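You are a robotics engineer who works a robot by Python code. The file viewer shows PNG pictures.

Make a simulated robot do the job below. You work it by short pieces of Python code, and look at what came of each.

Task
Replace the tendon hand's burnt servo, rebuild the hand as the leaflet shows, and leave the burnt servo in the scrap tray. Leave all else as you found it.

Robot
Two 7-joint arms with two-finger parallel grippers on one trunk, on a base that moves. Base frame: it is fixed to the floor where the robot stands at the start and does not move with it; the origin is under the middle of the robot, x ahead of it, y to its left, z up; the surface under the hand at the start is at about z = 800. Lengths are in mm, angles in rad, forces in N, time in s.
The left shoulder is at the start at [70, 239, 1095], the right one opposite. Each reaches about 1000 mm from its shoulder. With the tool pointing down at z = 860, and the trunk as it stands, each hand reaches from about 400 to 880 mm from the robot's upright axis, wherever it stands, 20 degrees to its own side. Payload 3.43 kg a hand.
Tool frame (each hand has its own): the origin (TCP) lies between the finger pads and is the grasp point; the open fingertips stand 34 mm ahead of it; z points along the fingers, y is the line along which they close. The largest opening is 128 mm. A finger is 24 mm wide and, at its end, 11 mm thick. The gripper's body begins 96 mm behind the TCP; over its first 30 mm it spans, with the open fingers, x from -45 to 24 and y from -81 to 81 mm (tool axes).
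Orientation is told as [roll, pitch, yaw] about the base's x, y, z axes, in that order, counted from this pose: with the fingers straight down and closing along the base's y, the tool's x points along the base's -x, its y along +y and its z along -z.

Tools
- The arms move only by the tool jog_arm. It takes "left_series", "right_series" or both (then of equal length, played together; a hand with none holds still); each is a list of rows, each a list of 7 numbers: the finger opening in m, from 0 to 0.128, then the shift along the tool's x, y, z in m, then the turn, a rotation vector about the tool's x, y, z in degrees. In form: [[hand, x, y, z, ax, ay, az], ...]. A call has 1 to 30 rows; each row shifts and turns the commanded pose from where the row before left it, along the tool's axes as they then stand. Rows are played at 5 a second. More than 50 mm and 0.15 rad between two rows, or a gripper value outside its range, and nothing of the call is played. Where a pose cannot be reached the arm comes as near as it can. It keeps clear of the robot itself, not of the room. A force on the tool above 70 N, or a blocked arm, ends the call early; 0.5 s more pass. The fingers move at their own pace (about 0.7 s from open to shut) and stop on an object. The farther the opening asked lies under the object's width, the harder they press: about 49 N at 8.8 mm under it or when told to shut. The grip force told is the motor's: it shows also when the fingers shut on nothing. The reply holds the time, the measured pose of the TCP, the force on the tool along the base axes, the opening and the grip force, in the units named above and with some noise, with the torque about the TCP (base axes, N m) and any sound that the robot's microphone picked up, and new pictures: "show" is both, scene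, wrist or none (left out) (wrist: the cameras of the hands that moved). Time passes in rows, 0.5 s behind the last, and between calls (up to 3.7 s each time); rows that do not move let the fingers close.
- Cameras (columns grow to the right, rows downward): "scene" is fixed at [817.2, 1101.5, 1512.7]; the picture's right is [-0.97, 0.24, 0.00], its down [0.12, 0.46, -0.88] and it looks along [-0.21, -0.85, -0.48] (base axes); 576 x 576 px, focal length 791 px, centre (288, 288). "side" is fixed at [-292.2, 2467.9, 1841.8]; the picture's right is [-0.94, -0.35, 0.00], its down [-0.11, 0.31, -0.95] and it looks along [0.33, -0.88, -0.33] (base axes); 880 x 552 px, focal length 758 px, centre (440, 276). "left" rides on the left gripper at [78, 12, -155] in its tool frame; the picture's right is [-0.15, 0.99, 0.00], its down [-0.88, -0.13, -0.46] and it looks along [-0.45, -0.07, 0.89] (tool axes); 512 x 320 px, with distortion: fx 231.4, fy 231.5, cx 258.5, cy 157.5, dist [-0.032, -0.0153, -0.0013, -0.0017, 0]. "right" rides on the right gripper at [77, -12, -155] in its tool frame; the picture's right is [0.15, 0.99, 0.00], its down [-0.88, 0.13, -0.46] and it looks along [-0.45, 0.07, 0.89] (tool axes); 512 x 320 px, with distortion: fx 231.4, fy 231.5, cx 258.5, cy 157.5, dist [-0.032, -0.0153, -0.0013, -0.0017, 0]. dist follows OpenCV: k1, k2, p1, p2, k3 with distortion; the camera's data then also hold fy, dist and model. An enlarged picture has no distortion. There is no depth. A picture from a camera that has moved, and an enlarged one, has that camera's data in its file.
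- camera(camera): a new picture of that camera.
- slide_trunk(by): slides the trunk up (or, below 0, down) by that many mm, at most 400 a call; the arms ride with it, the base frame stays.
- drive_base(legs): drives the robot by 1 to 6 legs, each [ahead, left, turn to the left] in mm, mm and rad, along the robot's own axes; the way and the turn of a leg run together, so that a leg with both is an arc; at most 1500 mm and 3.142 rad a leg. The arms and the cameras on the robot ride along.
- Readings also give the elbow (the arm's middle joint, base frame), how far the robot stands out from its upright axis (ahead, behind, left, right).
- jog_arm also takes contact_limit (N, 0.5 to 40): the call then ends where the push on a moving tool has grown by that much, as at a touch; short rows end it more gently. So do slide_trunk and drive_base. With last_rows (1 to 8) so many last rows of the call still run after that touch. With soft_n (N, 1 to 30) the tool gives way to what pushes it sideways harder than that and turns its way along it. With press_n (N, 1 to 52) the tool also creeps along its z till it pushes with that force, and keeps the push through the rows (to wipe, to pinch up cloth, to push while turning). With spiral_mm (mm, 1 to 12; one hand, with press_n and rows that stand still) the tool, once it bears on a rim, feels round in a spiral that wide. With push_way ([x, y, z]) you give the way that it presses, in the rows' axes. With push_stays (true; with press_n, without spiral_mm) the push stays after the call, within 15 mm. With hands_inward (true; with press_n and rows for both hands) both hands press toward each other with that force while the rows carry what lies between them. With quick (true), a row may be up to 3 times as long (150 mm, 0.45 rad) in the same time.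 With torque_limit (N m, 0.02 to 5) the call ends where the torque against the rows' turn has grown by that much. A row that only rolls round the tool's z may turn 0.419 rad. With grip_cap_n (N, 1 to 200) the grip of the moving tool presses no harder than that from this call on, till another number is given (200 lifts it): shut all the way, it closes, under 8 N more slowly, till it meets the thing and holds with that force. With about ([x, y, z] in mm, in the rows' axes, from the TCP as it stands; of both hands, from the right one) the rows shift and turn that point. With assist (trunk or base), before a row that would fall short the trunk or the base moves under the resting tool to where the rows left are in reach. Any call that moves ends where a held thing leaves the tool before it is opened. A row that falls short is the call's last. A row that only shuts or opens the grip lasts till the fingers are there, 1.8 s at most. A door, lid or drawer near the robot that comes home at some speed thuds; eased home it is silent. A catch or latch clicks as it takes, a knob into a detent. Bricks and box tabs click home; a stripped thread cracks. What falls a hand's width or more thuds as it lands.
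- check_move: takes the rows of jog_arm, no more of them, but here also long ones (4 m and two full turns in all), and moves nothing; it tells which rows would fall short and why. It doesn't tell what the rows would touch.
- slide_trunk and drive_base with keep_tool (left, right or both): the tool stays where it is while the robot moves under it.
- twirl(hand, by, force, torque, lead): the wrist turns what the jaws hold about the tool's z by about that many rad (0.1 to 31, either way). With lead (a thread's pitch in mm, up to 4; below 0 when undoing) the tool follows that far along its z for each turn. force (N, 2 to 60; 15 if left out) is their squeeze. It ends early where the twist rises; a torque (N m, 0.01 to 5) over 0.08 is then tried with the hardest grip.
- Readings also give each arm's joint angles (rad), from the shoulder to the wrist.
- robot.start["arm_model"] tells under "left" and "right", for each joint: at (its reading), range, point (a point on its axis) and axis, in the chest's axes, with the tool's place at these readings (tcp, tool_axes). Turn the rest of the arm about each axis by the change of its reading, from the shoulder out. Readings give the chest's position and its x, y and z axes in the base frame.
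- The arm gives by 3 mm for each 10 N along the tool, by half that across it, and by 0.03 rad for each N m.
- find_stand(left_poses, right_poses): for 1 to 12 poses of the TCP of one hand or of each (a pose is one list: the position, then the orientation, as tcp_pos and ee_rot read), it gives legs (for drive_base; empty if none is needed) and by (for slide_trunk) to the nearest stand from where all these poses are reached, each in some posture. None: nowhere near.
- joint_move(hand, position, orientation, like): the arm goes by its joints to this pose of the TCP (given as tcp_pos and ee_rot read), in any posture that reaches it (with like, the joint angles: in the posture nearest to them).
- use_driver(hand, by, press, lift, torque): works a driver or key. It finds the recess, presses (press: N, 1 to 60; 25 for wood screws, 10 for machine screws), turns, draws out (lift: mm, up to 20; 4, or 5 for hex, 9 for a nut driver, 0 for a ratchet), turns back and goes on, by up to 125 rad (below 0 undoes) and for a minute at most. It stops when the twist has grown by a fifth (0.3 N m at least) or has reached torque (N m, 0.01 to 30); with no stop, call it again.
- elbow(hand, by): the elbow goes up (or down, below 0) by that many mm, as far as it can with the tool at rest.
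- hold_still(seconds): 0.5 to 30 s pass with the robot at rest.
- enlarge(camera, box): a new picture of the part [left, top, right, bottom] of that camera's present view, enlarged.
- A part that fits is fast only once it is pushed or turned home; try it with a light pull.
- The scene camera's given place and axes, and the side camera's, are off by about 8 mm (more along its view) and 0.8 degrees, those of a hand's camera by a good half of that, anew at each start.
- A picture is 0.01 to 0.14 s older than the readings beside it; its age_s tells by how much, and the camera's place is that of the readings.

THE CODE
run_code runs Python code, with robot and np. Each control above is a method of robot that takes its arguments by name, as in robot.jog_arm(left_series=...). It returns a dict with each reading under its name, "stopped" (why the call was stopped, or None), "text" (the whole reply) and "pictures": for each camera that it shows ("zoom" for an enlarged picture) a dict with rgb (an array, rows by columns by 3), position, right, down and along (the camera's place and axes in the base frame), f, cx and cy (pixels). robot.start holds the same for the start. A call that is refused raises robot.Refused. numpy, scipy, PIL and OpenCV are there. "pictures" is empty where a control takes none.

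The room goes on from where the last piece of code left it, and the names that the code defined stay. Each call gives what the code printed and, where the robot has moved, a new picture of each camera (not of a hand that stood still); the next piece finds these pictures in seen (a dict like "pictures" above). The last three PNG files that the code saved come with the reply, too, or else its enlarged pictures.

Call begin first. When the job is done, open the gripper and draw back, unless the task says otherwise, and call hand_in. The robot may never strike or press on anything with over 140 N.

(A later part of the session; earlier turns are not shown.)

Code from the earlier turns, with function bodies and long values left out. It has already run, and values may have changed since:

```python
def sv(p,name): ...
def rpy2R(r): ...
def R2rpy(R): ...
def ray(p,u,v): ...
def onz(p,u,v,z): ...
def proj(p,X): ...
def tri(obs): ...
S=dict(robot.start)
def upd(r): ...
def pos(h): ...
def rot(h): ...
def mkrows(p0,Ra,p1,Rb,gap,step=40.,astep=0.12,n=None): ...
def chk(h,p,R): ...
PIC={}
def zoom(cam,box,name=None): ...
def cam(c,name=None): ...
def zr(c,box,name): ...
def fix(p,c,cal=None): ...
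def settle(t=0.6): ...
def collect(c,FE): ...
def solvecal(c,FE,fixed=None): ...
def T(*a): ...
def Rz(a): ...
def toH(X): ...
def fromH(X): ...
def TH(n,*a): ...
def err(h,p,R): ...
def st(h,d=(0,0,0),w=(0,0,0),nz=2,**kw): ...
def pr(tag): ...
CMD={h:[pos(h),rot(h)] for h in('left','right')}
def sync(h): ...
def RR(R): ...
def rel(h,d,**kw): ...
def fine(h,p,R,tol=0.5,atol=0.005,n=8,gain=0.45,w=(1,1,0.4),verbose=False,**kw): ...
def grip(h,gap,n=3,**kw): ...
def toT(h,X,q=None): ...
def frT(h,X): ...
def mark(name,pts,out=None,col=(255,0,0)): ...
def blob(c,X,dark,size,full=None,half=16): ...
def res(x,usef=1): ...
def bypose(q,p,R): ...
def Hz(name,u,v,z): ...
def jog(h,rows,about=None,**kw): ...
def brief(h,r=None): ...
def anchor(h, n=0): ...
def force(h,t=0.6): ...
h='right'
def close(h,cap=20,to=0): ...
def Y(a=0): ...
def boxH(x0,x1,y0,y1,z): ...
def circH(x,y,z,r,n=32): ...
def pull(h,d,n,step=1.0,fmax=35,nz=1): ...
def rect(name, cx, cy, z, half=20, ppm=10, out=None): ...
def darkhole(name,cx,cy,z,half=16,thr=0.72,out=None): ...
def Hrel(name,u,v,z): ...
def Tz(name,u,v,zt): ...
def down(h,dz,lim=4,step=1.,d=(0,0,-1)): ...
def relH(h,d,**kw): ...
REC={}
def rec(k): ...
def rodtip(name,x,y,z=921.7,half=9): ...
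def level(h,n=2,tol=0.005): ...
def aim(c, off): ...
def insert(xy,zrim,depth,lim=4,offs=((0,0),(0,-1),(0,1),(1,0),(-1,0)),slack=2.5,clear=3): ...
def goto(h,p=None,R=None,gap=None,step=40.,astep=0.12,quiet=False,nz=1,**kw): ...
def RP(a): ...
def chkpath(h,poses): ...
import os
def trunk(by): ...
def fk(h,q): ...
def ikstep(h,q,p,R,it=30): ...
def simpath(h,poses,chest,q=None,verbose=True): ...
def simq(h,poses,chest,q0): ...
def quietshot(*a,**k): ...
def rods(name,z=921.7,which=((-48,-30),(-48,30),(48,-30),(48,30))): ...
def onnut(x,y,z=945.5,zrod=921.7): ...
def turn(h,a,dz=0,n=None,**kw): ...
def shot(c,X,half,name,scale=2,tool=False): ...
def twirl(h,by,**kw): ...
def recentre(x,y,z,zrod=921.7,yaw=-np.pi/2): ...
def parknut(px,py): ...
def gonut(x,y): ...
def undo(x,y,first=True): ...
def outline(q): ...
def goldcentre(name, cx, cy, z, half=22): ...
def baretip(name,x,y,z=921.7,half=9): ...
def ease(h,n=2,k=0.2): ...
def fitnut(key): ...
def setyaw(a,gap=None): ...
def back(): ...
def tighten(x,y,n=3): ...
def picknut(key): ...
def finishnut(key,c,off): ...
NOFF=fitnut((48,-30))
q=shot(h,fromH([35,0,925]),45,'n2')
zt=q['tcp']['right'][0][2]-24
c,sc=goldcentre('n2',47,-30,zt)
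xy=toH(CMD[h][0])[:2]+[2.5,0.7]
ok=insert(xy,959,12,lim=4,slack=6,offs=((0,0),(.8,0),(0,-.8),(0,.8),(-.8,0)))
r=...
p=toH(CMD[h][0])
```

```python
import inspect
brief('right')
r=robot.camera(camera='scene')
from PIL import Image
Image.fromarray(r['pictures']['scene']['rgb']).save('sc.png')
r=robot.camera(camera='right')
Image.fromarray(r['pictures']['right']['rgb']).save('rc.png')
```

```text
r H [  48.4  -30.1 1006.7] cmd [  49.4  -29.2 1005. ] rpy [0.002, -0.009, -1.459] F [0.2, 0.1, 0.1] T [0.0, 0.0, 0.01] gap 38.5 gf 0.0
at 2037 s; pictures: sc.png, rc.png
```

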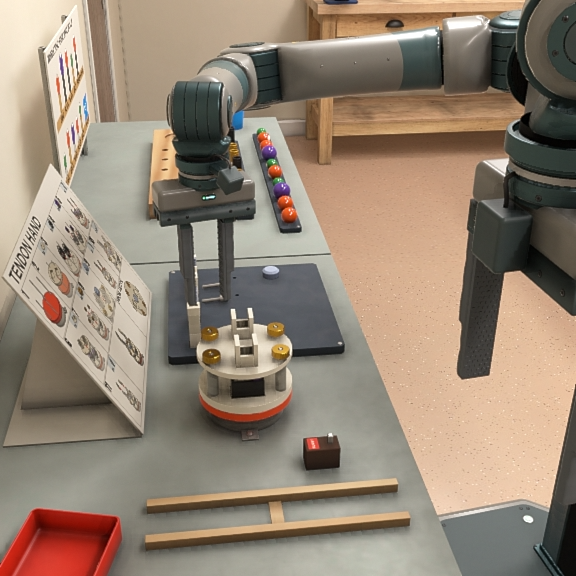

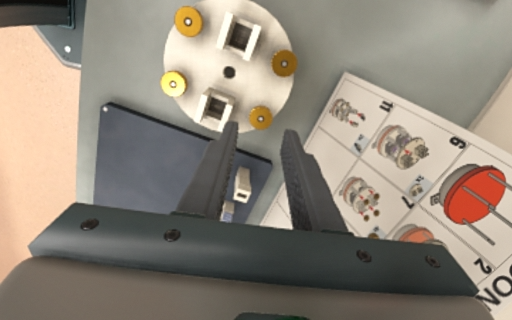

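```python
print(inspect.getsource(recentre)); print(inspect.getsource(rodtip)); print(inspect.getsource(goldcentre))
for k,v in REC.items(): print(k,v['cmd'].round(1),v['meas'].round(1),np.round(R2rpy(v['R']),3))
setyaw(0,38); level(h)
goto(h,fromH([-48,30,1000]),Y(0)); print(level(h))
shot(h,fromH([-48,30,921.7]),45,'l2'); print(rods('l2'))
```

```text
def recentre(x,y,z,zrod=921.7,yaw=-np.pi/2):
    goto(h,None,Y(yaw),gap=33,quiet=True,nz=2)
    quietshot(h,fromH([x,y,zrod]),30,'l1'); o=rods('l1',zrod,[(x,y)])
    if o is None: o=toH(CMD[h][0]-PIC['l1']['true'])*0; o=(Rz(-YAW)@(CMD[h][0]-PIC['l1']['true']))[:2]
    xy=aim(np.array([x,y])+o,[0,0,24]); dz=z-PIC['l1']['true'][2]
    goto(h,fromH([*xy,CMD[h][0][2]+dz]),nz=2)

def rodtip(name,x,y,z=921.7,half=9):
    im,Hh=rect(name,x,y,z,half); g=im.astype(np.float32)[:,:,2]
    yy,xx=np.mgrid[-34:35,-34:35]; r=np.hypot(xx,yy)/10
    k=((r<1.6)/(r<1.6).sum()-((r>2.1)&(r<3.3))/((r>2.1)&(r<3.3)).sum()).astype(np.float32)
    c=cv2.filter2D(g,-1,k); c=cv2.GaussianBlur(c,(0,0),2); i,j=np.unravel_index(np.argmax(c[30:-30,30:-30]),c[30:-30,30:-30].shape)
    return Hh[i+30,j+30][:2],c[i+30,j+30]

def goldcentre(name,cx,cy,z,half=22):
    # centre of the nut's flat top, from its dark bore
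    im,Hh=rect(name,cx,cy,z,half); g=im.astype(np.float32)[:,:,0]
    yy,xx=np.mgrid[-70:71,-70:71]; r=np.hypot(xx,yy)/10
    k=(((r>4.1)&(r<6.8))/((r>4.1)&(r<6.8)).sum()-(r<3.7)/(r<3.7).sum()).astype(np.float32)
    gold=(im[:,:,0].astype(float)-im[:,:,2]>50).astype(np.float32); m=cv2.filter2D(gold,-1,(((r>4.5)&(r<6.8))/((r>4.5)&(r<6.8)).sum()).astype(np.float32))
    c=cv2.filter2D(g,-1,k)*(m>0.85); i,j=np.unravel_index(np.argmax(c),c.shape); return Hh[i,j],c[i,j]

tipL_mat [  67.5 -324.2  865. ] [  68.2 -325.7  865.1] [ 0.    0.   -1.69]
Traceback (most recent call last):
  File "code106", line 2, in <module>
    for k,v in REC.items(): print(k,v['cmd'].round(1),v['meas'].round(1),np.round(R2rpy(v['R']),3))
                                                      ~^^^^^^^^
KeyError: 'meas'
at 2037 s; pictures: none, as the robot has not moved
```

```python
for k,v in REC.items(): print(k,{a:(np.round(R2rpy(b),3) if np.shape(b)==(3,3) else np.round(b,1)) for a,b in v.items()})
setyaw(0,38); level(h)
goto(h,fromH([-48,30,1000]),Y(0)); print(level(h))
shot(h,fromH([-48,30,921.7]),45,'l2'); print(rods('l2'))
```

```text
tipL_mat {'cmd': array([  67.5, -324.2,  865. ]), 'meas': array([  68.2, -325.7,  865.1]), 'R': array([ 0.  ,  0.  , -1.69])}
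tipL_hand {'cmd': array([   1.5,   49.3, 1050. ])}
tipR_hand {'cmd': array([   0.3,  -47. , 1050. ]), 'meas': array([   0.5,  -47.3, 1049.5]), 'R': array([ 0.  ,  0.  , -1.69])}
tipR_mat {'cmd': array([  64.8, -393.8,  865.4]), 'meas': array([  67.2, -393.3,  865.4]), 'R': array([-0.01, -0.01, -1.69])}
pinL_hand {'cmd': array([-27.5,  38. , 959.5]), 'meas': array([-25.4,  36.9, 960.3]), 'R': array([-0.01,  0.01, -0.11])}
pinL_mat {'cmd': array([   5. , -300. ,  850.4]), 'meas': array([   4.5, -302. ,  850.4]), 'R': array([ 0.  , -0.  , -0.11])}
pinR_hand {'cmd': array([-28.3, -33.1, 959.5]), 'meas': array([-27.1, -34.3, 959.7]), 'R': array([-0.01,  0.  , -0.12])}
pinR_mat {'cmd': array([   3. , -357. ,  849.9]), 'meas': array([   1.5, -357.5,  849.9]), 'R': array([-0.  ,  0.  , -0.12])}
linkL_hand {'cmd': array([  1.1,  46.4, 996. ]), 'meas': array([  2. ,  45.3, 995.8]), 'R': array([-0.  , -0.  , -1.69]), 'o': array([1.2, 2.1])}
linkL_mat {'cmd': array([  69.5, -154.6,  892.3]), 'meas': array([  69.1, -155.8,  892.3]), 'R': array([ 0.  , -0.  , -1.69])}
linkR_hand {'cmd': array([  2.3, -42.6, 996. ]), 'meas': array([  1.4, -43.7, 995.4]), 'R': array([-0.  ,  0.  , -1.69]), 'o': array([1.2, 2.9])}
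linkR_mat {'cmd': array([  71.6, -252.6,  891.7]), 'meas': array([  69.6, -253.8,  891.7]), 'R': array([-0.  ,  0.  , -1.69])}
palm_hand {'cmd': array([  2.5,   2.4, 944.5]), 'meas': array([  2.5,   1.6, 944. ]), 'R': array([-0.  ,  0.  , -1.69]), 'o': array([2.2, 2.6])}
palm_mat {'cmd': array([ -81.2, -392. ,  852. ]), 'meas': array([ -81.1, -393.3,  852. ]), 'R': array([ 0.  ,  0.  , -1.69])}
nut1 {'cmd': array([-45.8, -26.1, 945.5]), 'meas': array([-46.3, -27.8, 947.3]), 'R': array([ 0.  ,  0.01, -1.69])}
plate_hand {'cmd': array([  0.1,   1.6, 946. ]), 'meas': array([  0. ,   0.7, 947.2]), 'R': array([-0.  , -0.  , -0.12])}
plate_mat {'cmd': array([-100. , -188. ,  862.4]), 'meas': array([ -99.3, -190.1,  862.4]), 'R': array([-0.  ,  0.  , -0.12])}
spool_hand {'cmd': array([-11.2,  32.4, 919. ]), 'meas': array([ -9.8,  31.7, 920.4]), 'R': array([-0.  ,  0.  , -0.12])}
spool_mat {'cmd': array([   8. , -180. ,  854.6]), 'meas': array([   7.9, -181.2,  854.6]), 'R': array([-0.  , -0.01, -0.12])}
servo_hand {'cmd': array([  0.1,  32.1, 895. ]), 'meas': array([  1.3,  30.6, 895.8]), 'R': array([ 0.  ,  0.  , -0.12])}
burnt_table {'cmd': array([-90. , 135. , 849.1]), 'meas': array([-88.7, 133.2, 849.1]), 'R': array([ 0.  ,  0.  , -0.12])}
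r H [ -47.9   29.7 1001.7] cmd [ -48.   30. 1000.] rpy [0.004, -0.002, -0.12] F [0.2, 0.9, -0.4] T [0.0, 0.0, 0.01] gap 38.5 gf 0.1 
[ 0.    0.   -0.01]
rod -48 -30 [1.05 0.75] 111
rod -48 30 [1.25 0.75] 91
[1.15 0.75]
at 2042 s; pictures: scene, right, side, l2.png
```

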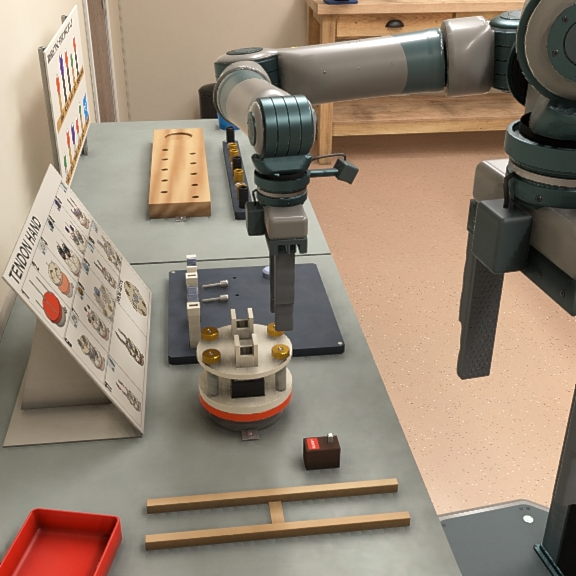

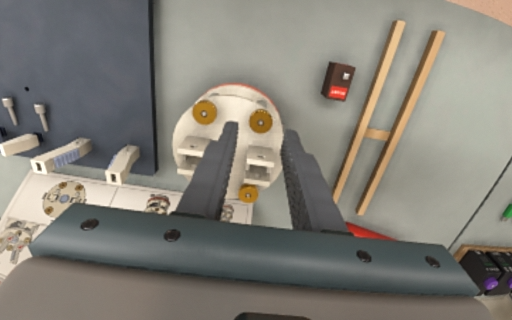

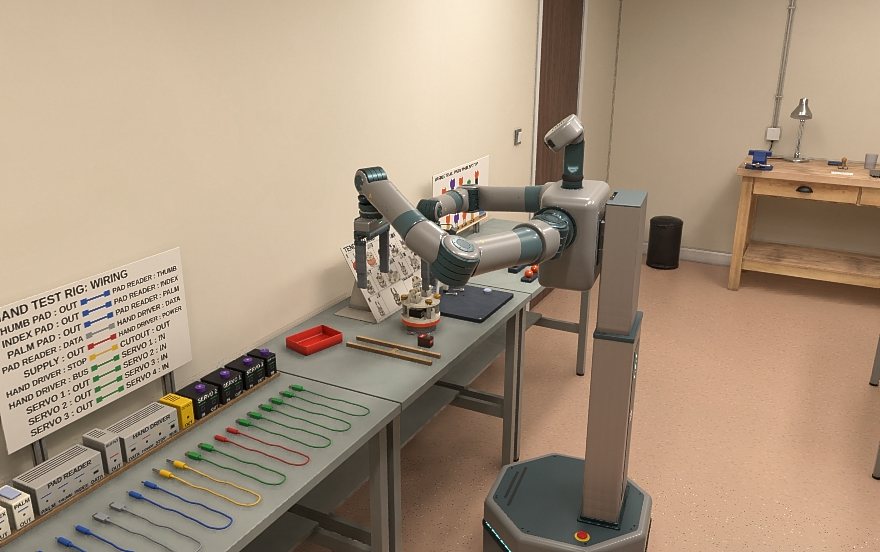

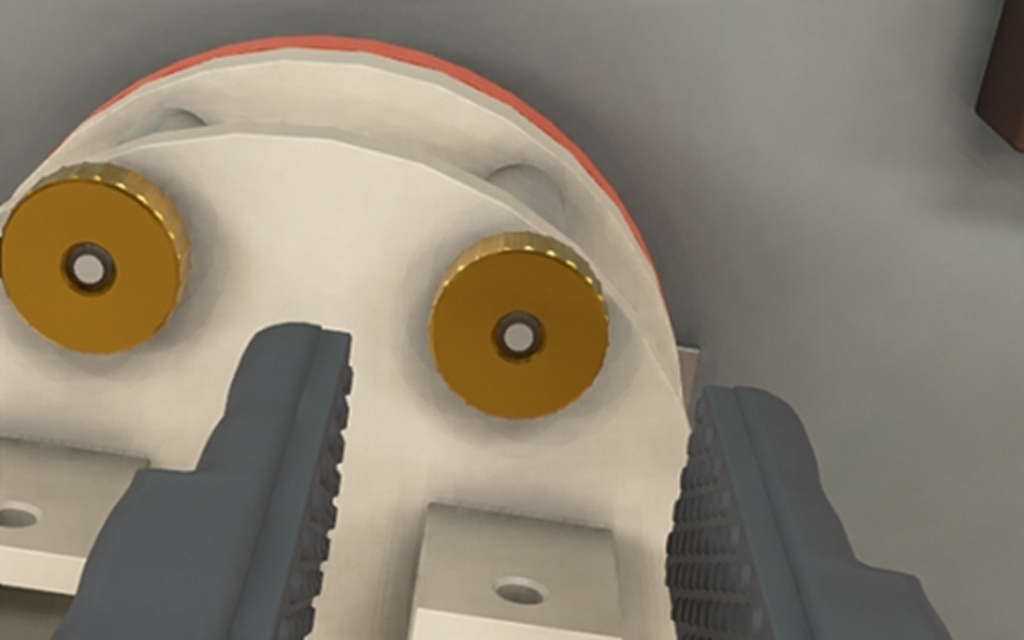

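```python
goto(h,fromH([-47,31,975]),gap=33,step=10,nz=2)
onnut(-48,30,z=946.5)
r=twirl(h,2,force=20,lead=1)
```

```text
r H [-46.7  30.3 976.2] cmd [-47.  31. 975.] rpy [0.003, 0.0, -0.111] F [0.1, -0.8, -0.4] T [0.01, 0.02, 0.0] gap 33.4 gf 0.0 
rod -48 30 [2.05 1.85] 100
r H [-46.4  31.6 948.4] cmd [-45.9  31.8 946.5] rpy [0.001, 0.0, -0.111] F [0.1, -0.1, 0.2] T [0.01, 0.01, -0.02] gap 33.4 gf 0.0 
rod -48 30 [2.45 1.15] 101
r H [-47.   30.9 947.8] cmd [-45.5  31.1 946.5] rpy [0.003, 0.0, -0.111] F [-0.2, -0.4, 0.1] T [0.06, 0.01, 0.02] gap 33.4 gf 0.0 
t: 2061.0
fingers rolled: 2.007
strokes: 3
r H [-45.2  31.5 947.2] cmd [-45.2  31.5 947.2] rpy [-0.002, -0.001, -2.097] F [0.0, -0.7, -0.5] T [-0.02, 0.03, 0.01] gap 38.0 gf 0.1
at 2061 s; pictures: scene, right, side, 1398_zoom.png, 1402_zoom.png
```

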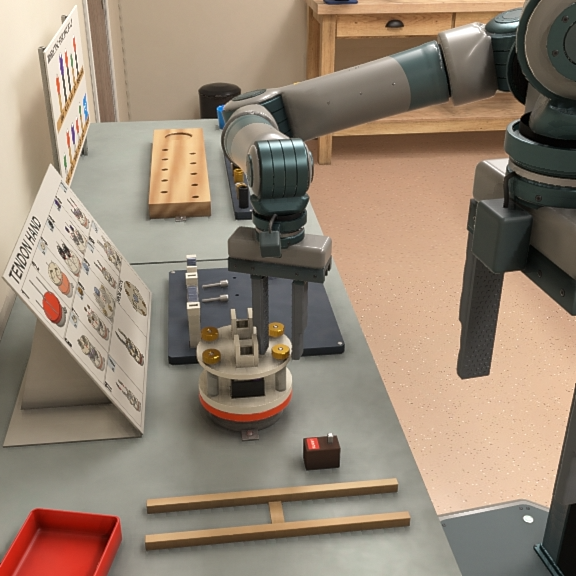

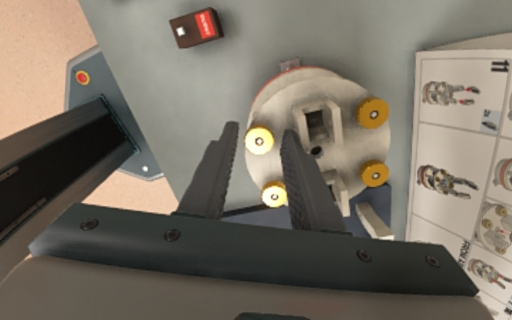

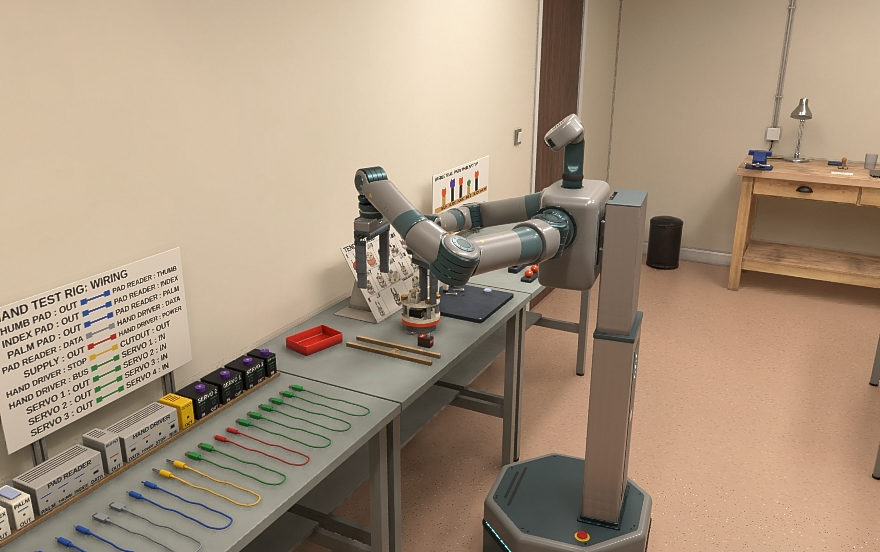

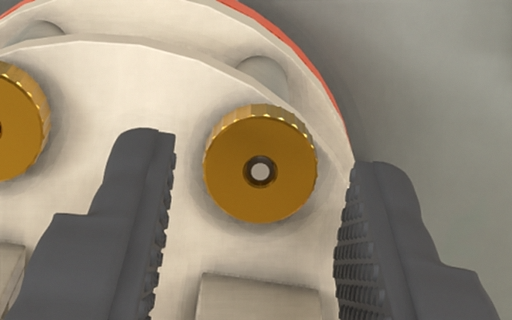

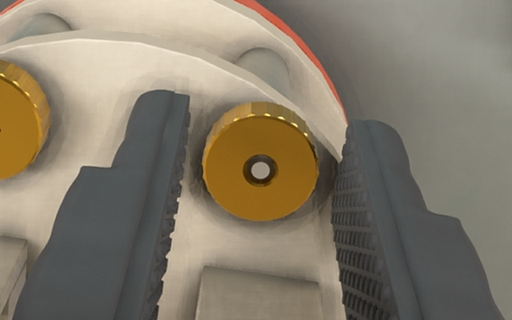

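```python
setyaw(0,33); recentre(-48,30,946.5,yaw=0)
shot(h,fromH([-48,30,918]),30,'n1')
r=twirl(h,9,force=20,lead=1); print(S['right_joint angles'])
shot('scene',fromH([0,0,912]),70,'n2')
```

```text
rod -48 30 [1.55 1.05] 100
r H [-46.7  29.4 946.7] cmd [-46.3  31.  945.7] rpy [0.0, 0.007, -0.119] F [-0.6, -0.1, 1.2] T [0.0, 0.0, 0.02] gap 32.9 gf 0.1 
t: 2113.2
fingers rolled: 6.789
strokes: 7
stopped: it turns too hard, or the strokes slip, at about 0.45 N m
r H [-46.1  31.3 947.8] cmd [-46.1  31.3 947.8] rpy [-0.005, -0.013, -1.679] F [-0.2, -0.6, 0.0] T [-0.01, 0.04, -0.02] gap 37.9 gf 0.0 STOPPED
[1.325, 0.288, -1.463, 1.855, -1.787, 1.679, 0.08]
at 2113 s; pictures: scene, right, side, n1.png, n2.png
```

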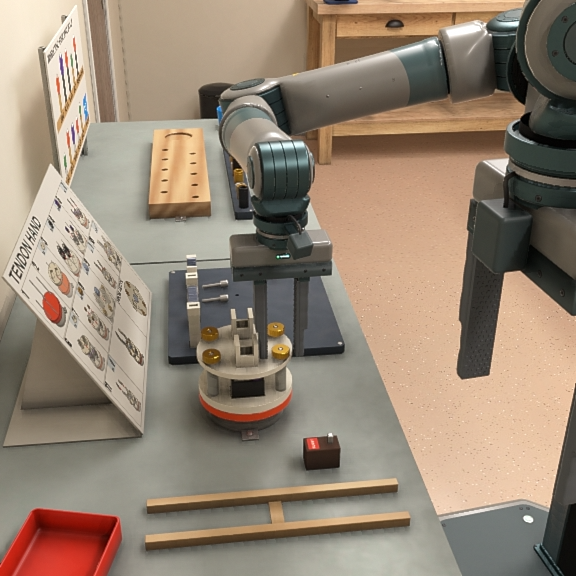

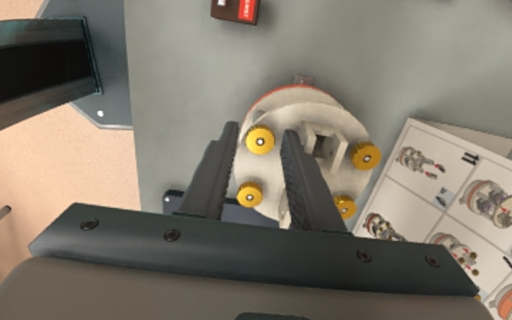

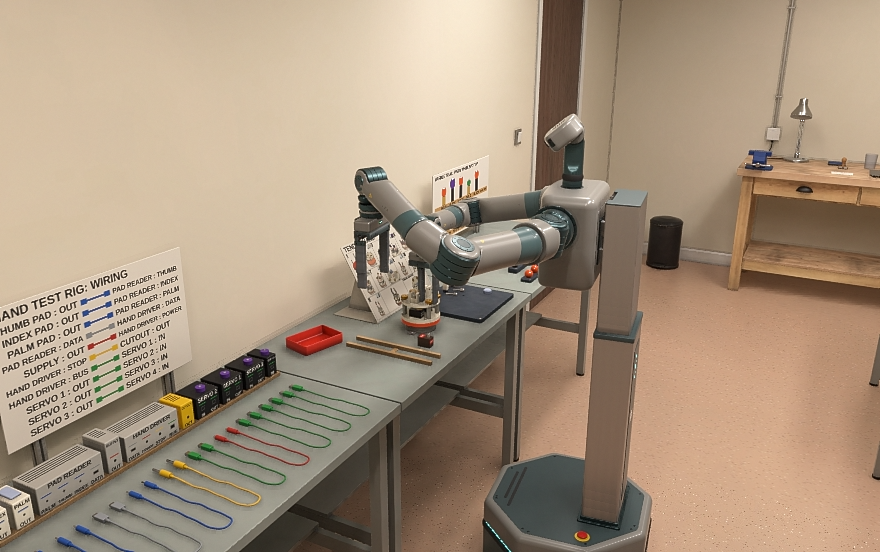

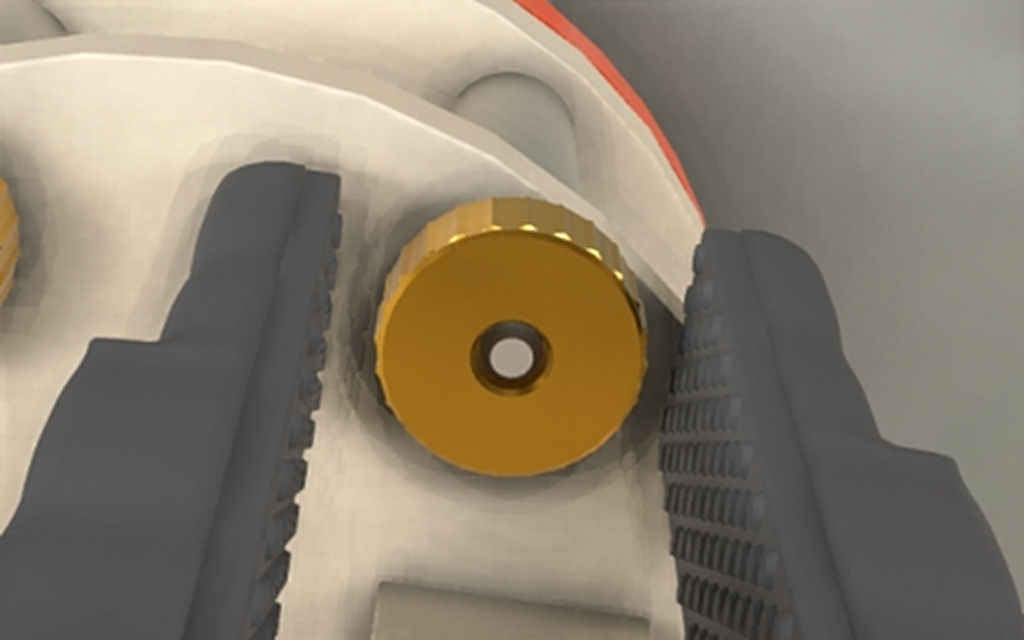

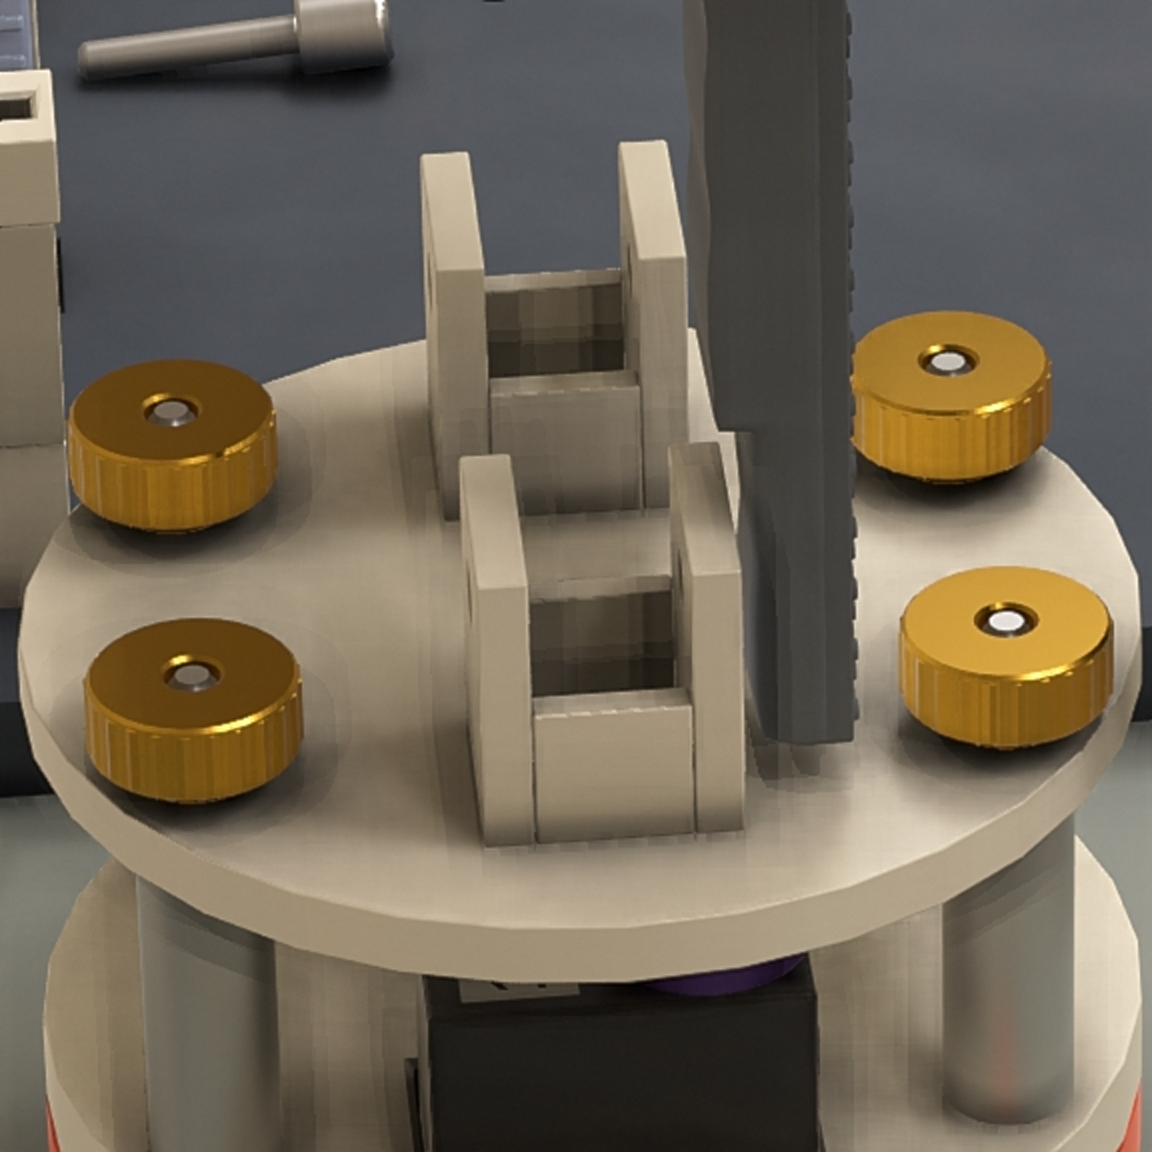

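```python
setyaw(0,33); recentre(-48,30,946.5,yaw=0)
close(h,30); print(ease(h))
for i in range(8):
    jog(h,[[0,0,0,0,0,0,2.0]]+[[0,0,0,0,0,0,0]]*2)
    print(i,S['right_wrist_torque'],S['right_contact_force'],round(R2rpy(rot(h))[2],3))
    if abs(S['right_wrist_torque'][2])>0.4: break
grip(h,33,4)
```

```text
rod -48 30 [1.75 1.05] 102
r H [-46.5  31.3 947.4] cmd [-46.4  31.  946.5] rpy [0.0, -0.006, -0.119] F [-0.1, 0.2, -0.1] T [0.01, 0.03, -0.03] gap 32.7 gf 0.0 
r H [-46.7  31.1 947.4] cmd [-46.4  31.  946.5] rpy [0.002, -0.004, -0.117] F [-2.3, 0.0, -0.5] T [-0.1, 0.03, -0.04] gap 23.4 gf 28.7 
[ 1.53  2.04 -0.05]
0 [0.01, -0.04, 0.19] [-0.1, 0.6, 0.4] -0.149
1 [0.08, -0.04, 0.17] [0.1, 1.6, 0.0] -0.178
2 [0.05, -0.02, 0.23] [0.3, 0.1, 1.7] -0.21
3 [0.04, -0.02, 0.21] [1.5, 2.8, 2.7] -0.251
4 [0.08, -0.01, 0.24] [-2.0, 0.9, -0.2] -0.282
5 [0.02, 0.07, 0.23] [0.0, 2.8, -0.7] -0.322
6 [0.01, -0.01, 0.24] [1.1, 0.0, 0.3] -0.354
7 [-0.06, 0.02, 0.17] [-1.3, -0.5, -0.7] -0.388
r H [-46.   30.7 947.8] cmd [-46.9  31.  946.5] rpy [0.003, 0.0, -0.4] F [0.5, 0.0, -0.6] T [0.01, 0.02, -0.01] gap 33.0 gf 0.0
at 2129 s; pictures: scene, right, side, 1422_zoom.png
```

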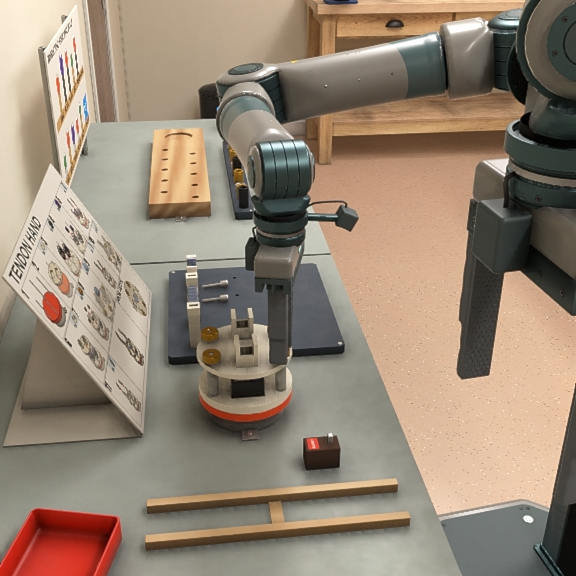

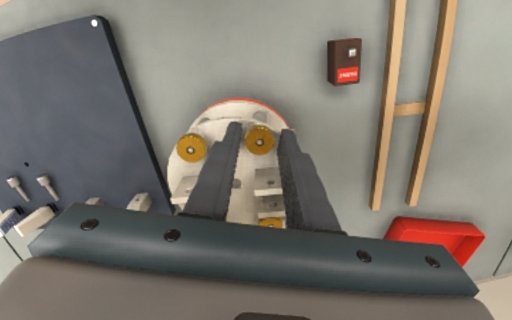

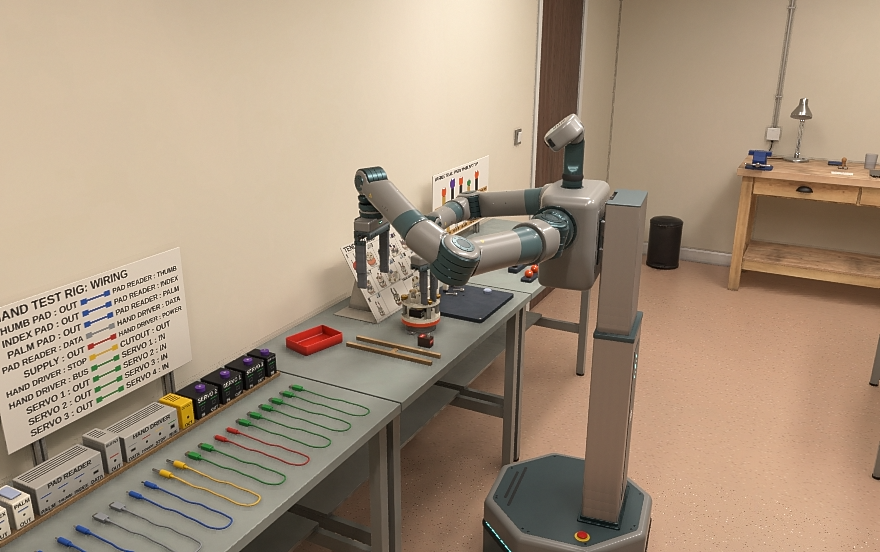

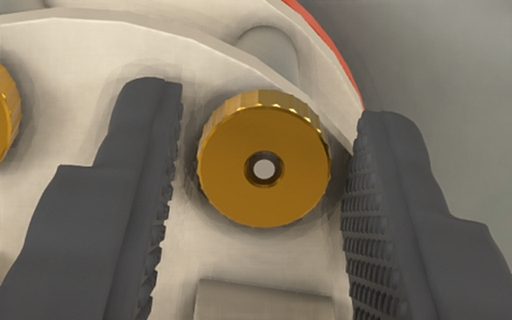

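```python
rel(h,[0,0,60],step=10,quiet=True)
setyaw(-np.pi/2,44)
goto(h,fromH([-81,-392,1000]),Y(-np.pi/2),quiet=True)
goto(h,fromH([-81,-392,895]),Y(-np.pi/2),step=20,nz=2); print(level(h))
shot(h,fromH([-81,-392,826]),35,'p1')
mark('p1',[circH(-81,-392,826,15.2)])
Image.fromarray(PIC['ref_palm_mat']['rgb']).save('r1.png')
Image.fromarray(PIC['ref_palm50']['rgb']).save('r2.png')
```

```text
r H [ -80.7 -392.   891.5] cmd [ -81. -392.  895.] rpy [0.001, 0.006, -1.689] F [0.2, 0.6, -0.8] T [0.01, -0.01, -0.01] gap 43.5 gf 0.0 
[0. 0. 0.]
at 2140 s; pictures: scene, right, side, p1.png, r1.png, r2.png
```

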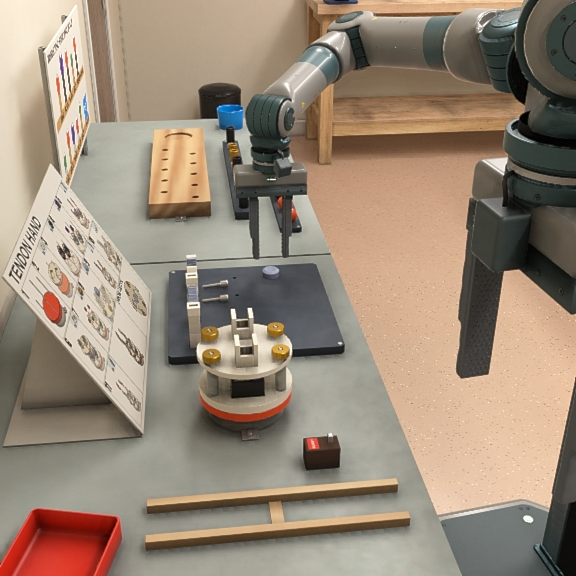

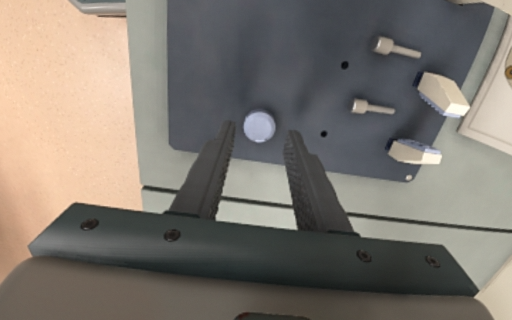

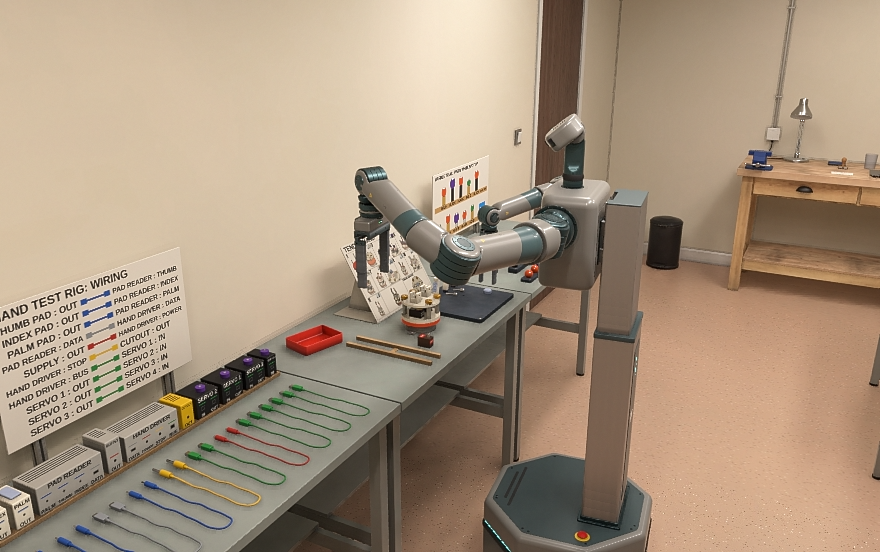

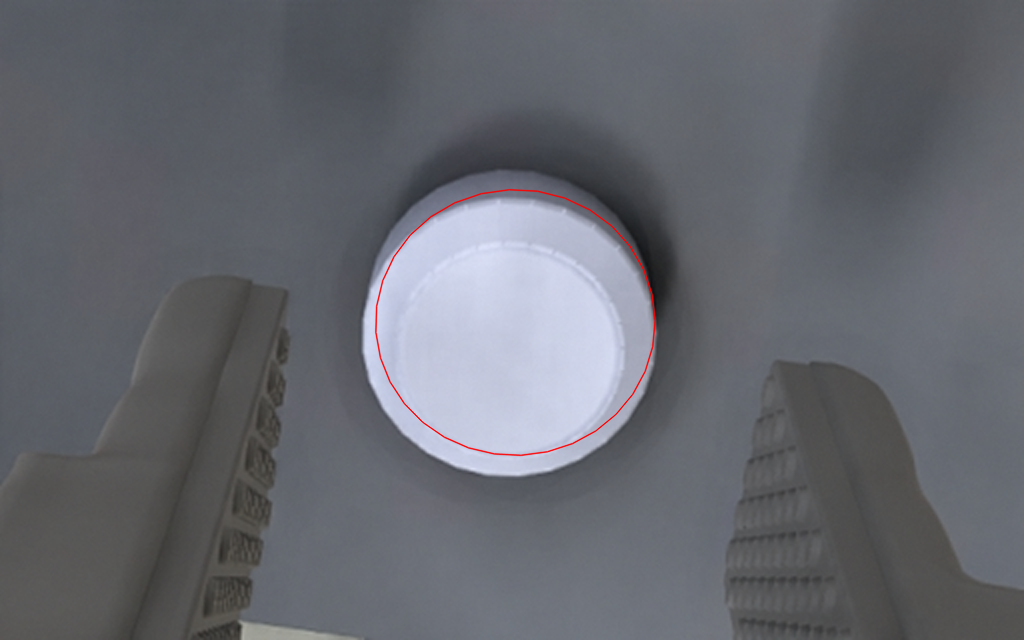

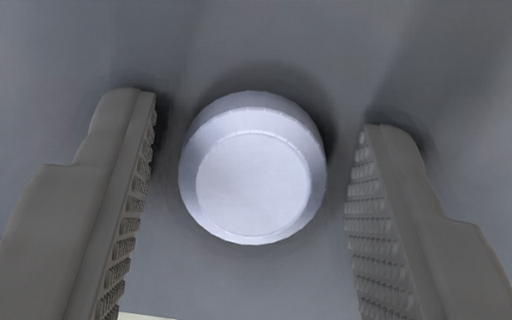

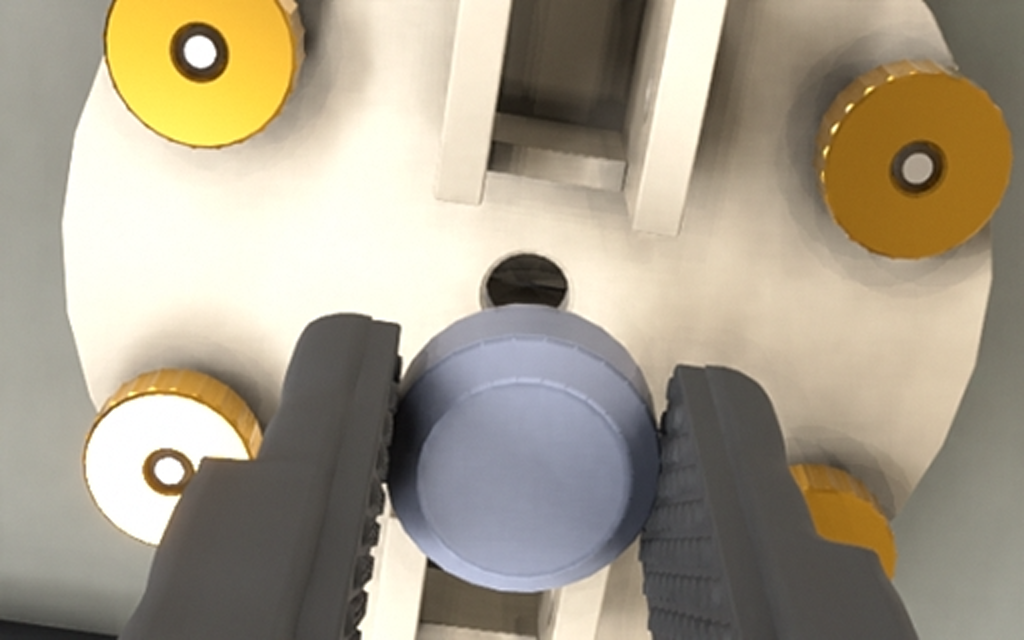

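```python
goto(h,fromH([-81.5,-392.5,865]),step=6,contact_limit=4,nz=2)
def truez():
    q=quietshot(h,[0,0,30],30,'l1',tool=True); return q['true'][2]
z=truez(); print(z)
rel(h,[0,0,852-z],step=3,contact_limit=4,nz=2)
q=shot(h,[0,0,28],35,'p1',tool=True); print(toH(q['true']))
def topcirc(name,zt,guess,half=20):
    pass
for n in ['p1','ref_palm_mat','ref_palm50','ref_palm']:
    q=PIC[n]; p,R=q['tcp']['right']
    a=np.linspace(0,2*np.pi,48)
    mark(n,[np.array([p+R@np.array([15.3*np.cos(t),15.3*np.sin(t),28]) for t in a]),np.array([p+R@np.array([11*np.cos(t),11*np.sin(t),21]) for t in a])],out='m_'+n)
os.remove('p1.png'); os.remove('m_ref_palm.png')
```

```text
r H [ -81.5 -391.2  861.4] cmd [ -81.5 -392.5  865. ] rpy [0.003, -0.002, -1.688] F [0.0, -0.1, -0.6] T [0.01, -0.01, 0.0] gap 43.5 gf 0.0 
861.9453945566565
r H [ -81.7 -392.   853.4] cmd [ -81.5 -392.5  855.1] rpy [0.003, -0.002, -1.688] F [0.2, 0.2, 0.3] T [0.04, 0.0, 0.0] gap 43.5 gf 0.0 
[ -81.15 -391.83  853.1 ]
at 2143 s; pictures: scene, right, side, m_p1.png, m_ref_palm_mat.png, m_ref_palm50.png
```

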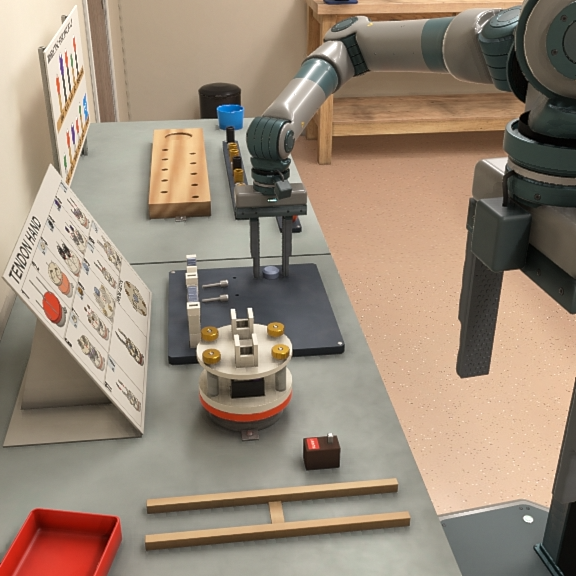

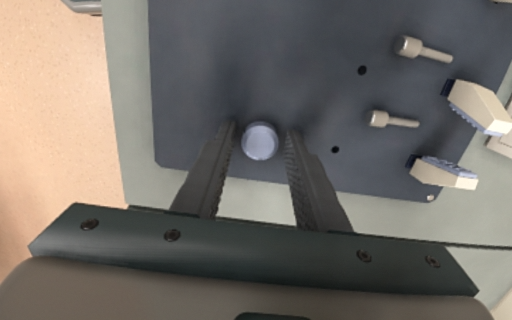

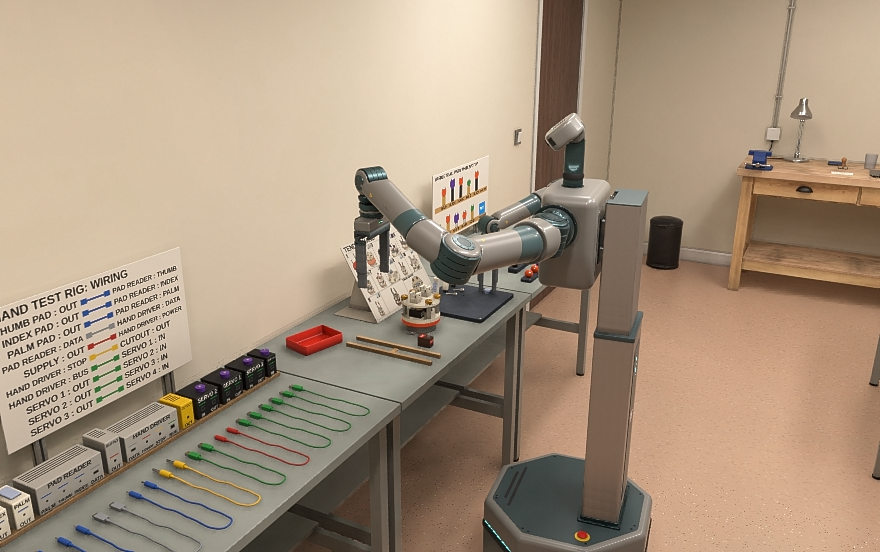

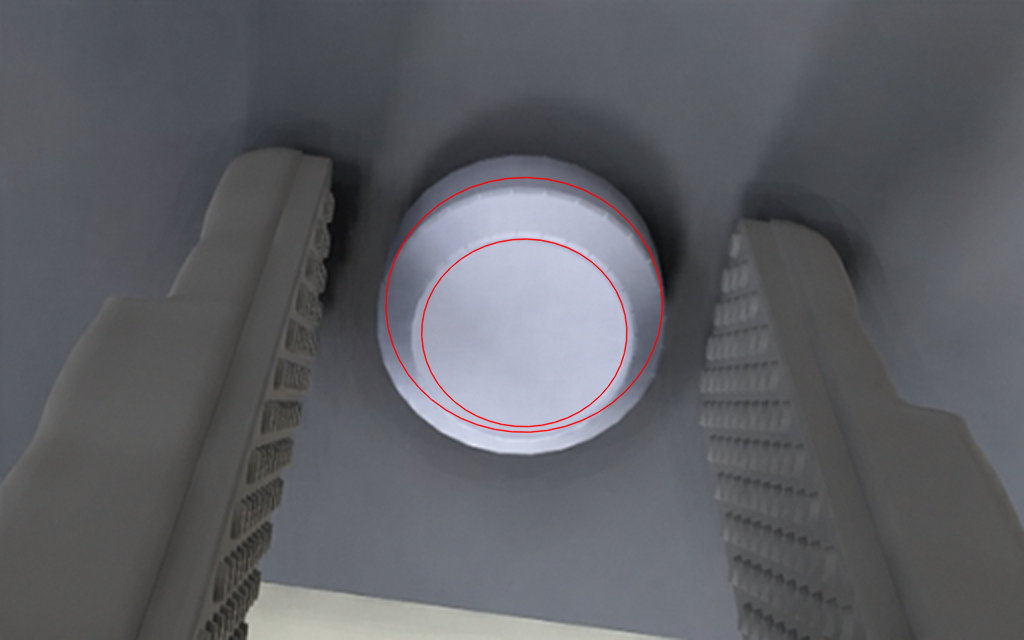

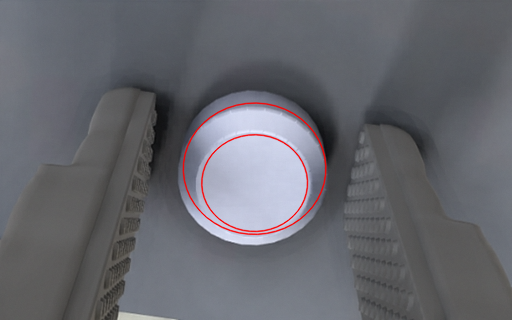

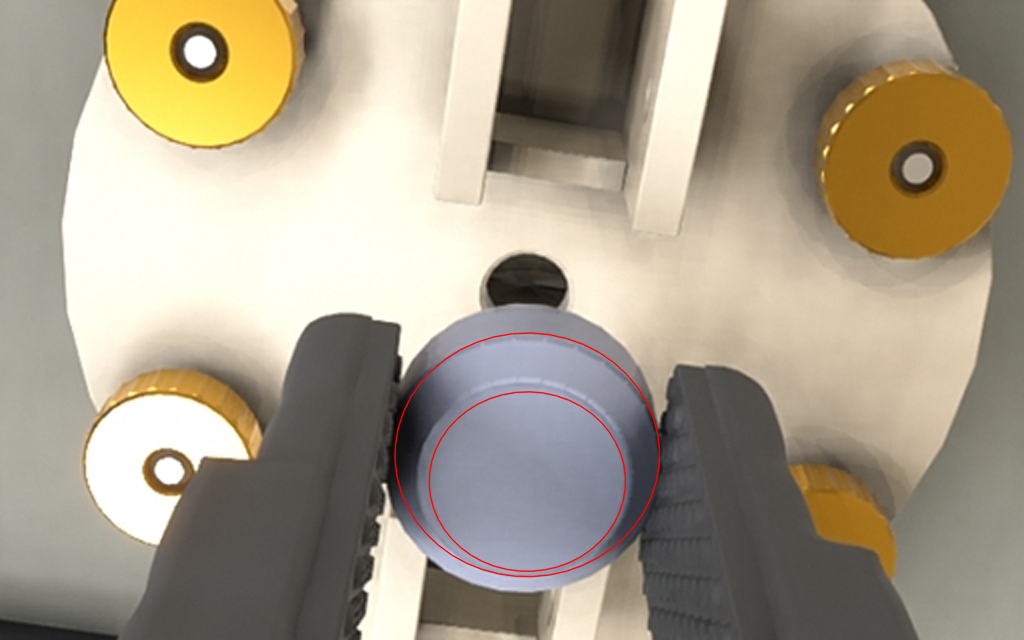

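```python
rel(h,[0,0,-0.7],nz=2,quiet=True)
close(h,30); print(ease(h))
pull(h,[0,0,1],5,2.0,fmax=15)
rel(h,[0,0,30],step=8)
q=shot(h,[0,0,28],35,'p1',tool=True)
def toolmark(n,circs=(),polys=(),out=None):
    q=PIC[n]; p,R=q['tcp']['right']; a=np.linspace(0,2*np.pi,48)
    L=[np.array([p+R@np.array([x+r*np.cos(t),y+r*np.sin(t),z]) for t in a]) for x,y,z,r in circs]
    L+=[np.array([p+R@np.array(v,float) for v in P]) for P in polys]
    mark(n,L,out=out)
toolmark('p1',[(0,0,28,15.3),(0,0,21,11)])
shot('scene',frT(h,[0,0,32]),35,'p2')
```

```text
r H [ -82.2 -390.9  852.3] cmd [ -81.5 -392.5  854.4] rpy [0.001, -0.002, -1.688] F [0.2, 1.1, 1.3] T [0.06, 0.0, -0.04] gap 30.7 gf 28.6 
[-1.21  1.13  5.07]
0 H [ -81.3 -393.4  852.8] cmd [ -81.1 -392.   856.4] F(H) [ 0.9 -0.2  0. ] T [-0.01  0.01  0.03] gap 30.7
1 H [ -81.9 -392.7  854.9] cmd [ -81.1 -392.   858.4] F(H) [-0.4  0.4 -0.8] T [-0.01 -0.   -0.02] gap 30.7
2 H [ -81.8 -391.   856.9] cmd [ -81.1 -392.   860.4] F(H) [-0.3 -0.   0.7] T [-0.06 -0.04  0.  ] gap 30.7
3 H [ -83.  -392.1  858.4] cmd [ -81.1 -392.   862.4] F(H) [0.7 0.5 0. ] T [-0.    0.02 -0.01] gap 30.7
4 H [ -81.7 -392.5  861.7] cmd [ -81.1 -392.   864.4] F(H) [0.8 0.2 0.1] T [-0.04  0.02 -0.01] gap 30.7
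r H [ -80.9 -392.5  891.7] cmd [ -81.1 -392.   894.4] rpy [0.0, -0.006, -1.689] F [-0.9, 0.0, -0.6] T [0.0, 0.03, -0.01] gap 30.7 gf 28.9
at 2154 s; pictures: scene, right, side, p1.png, p2.png
```

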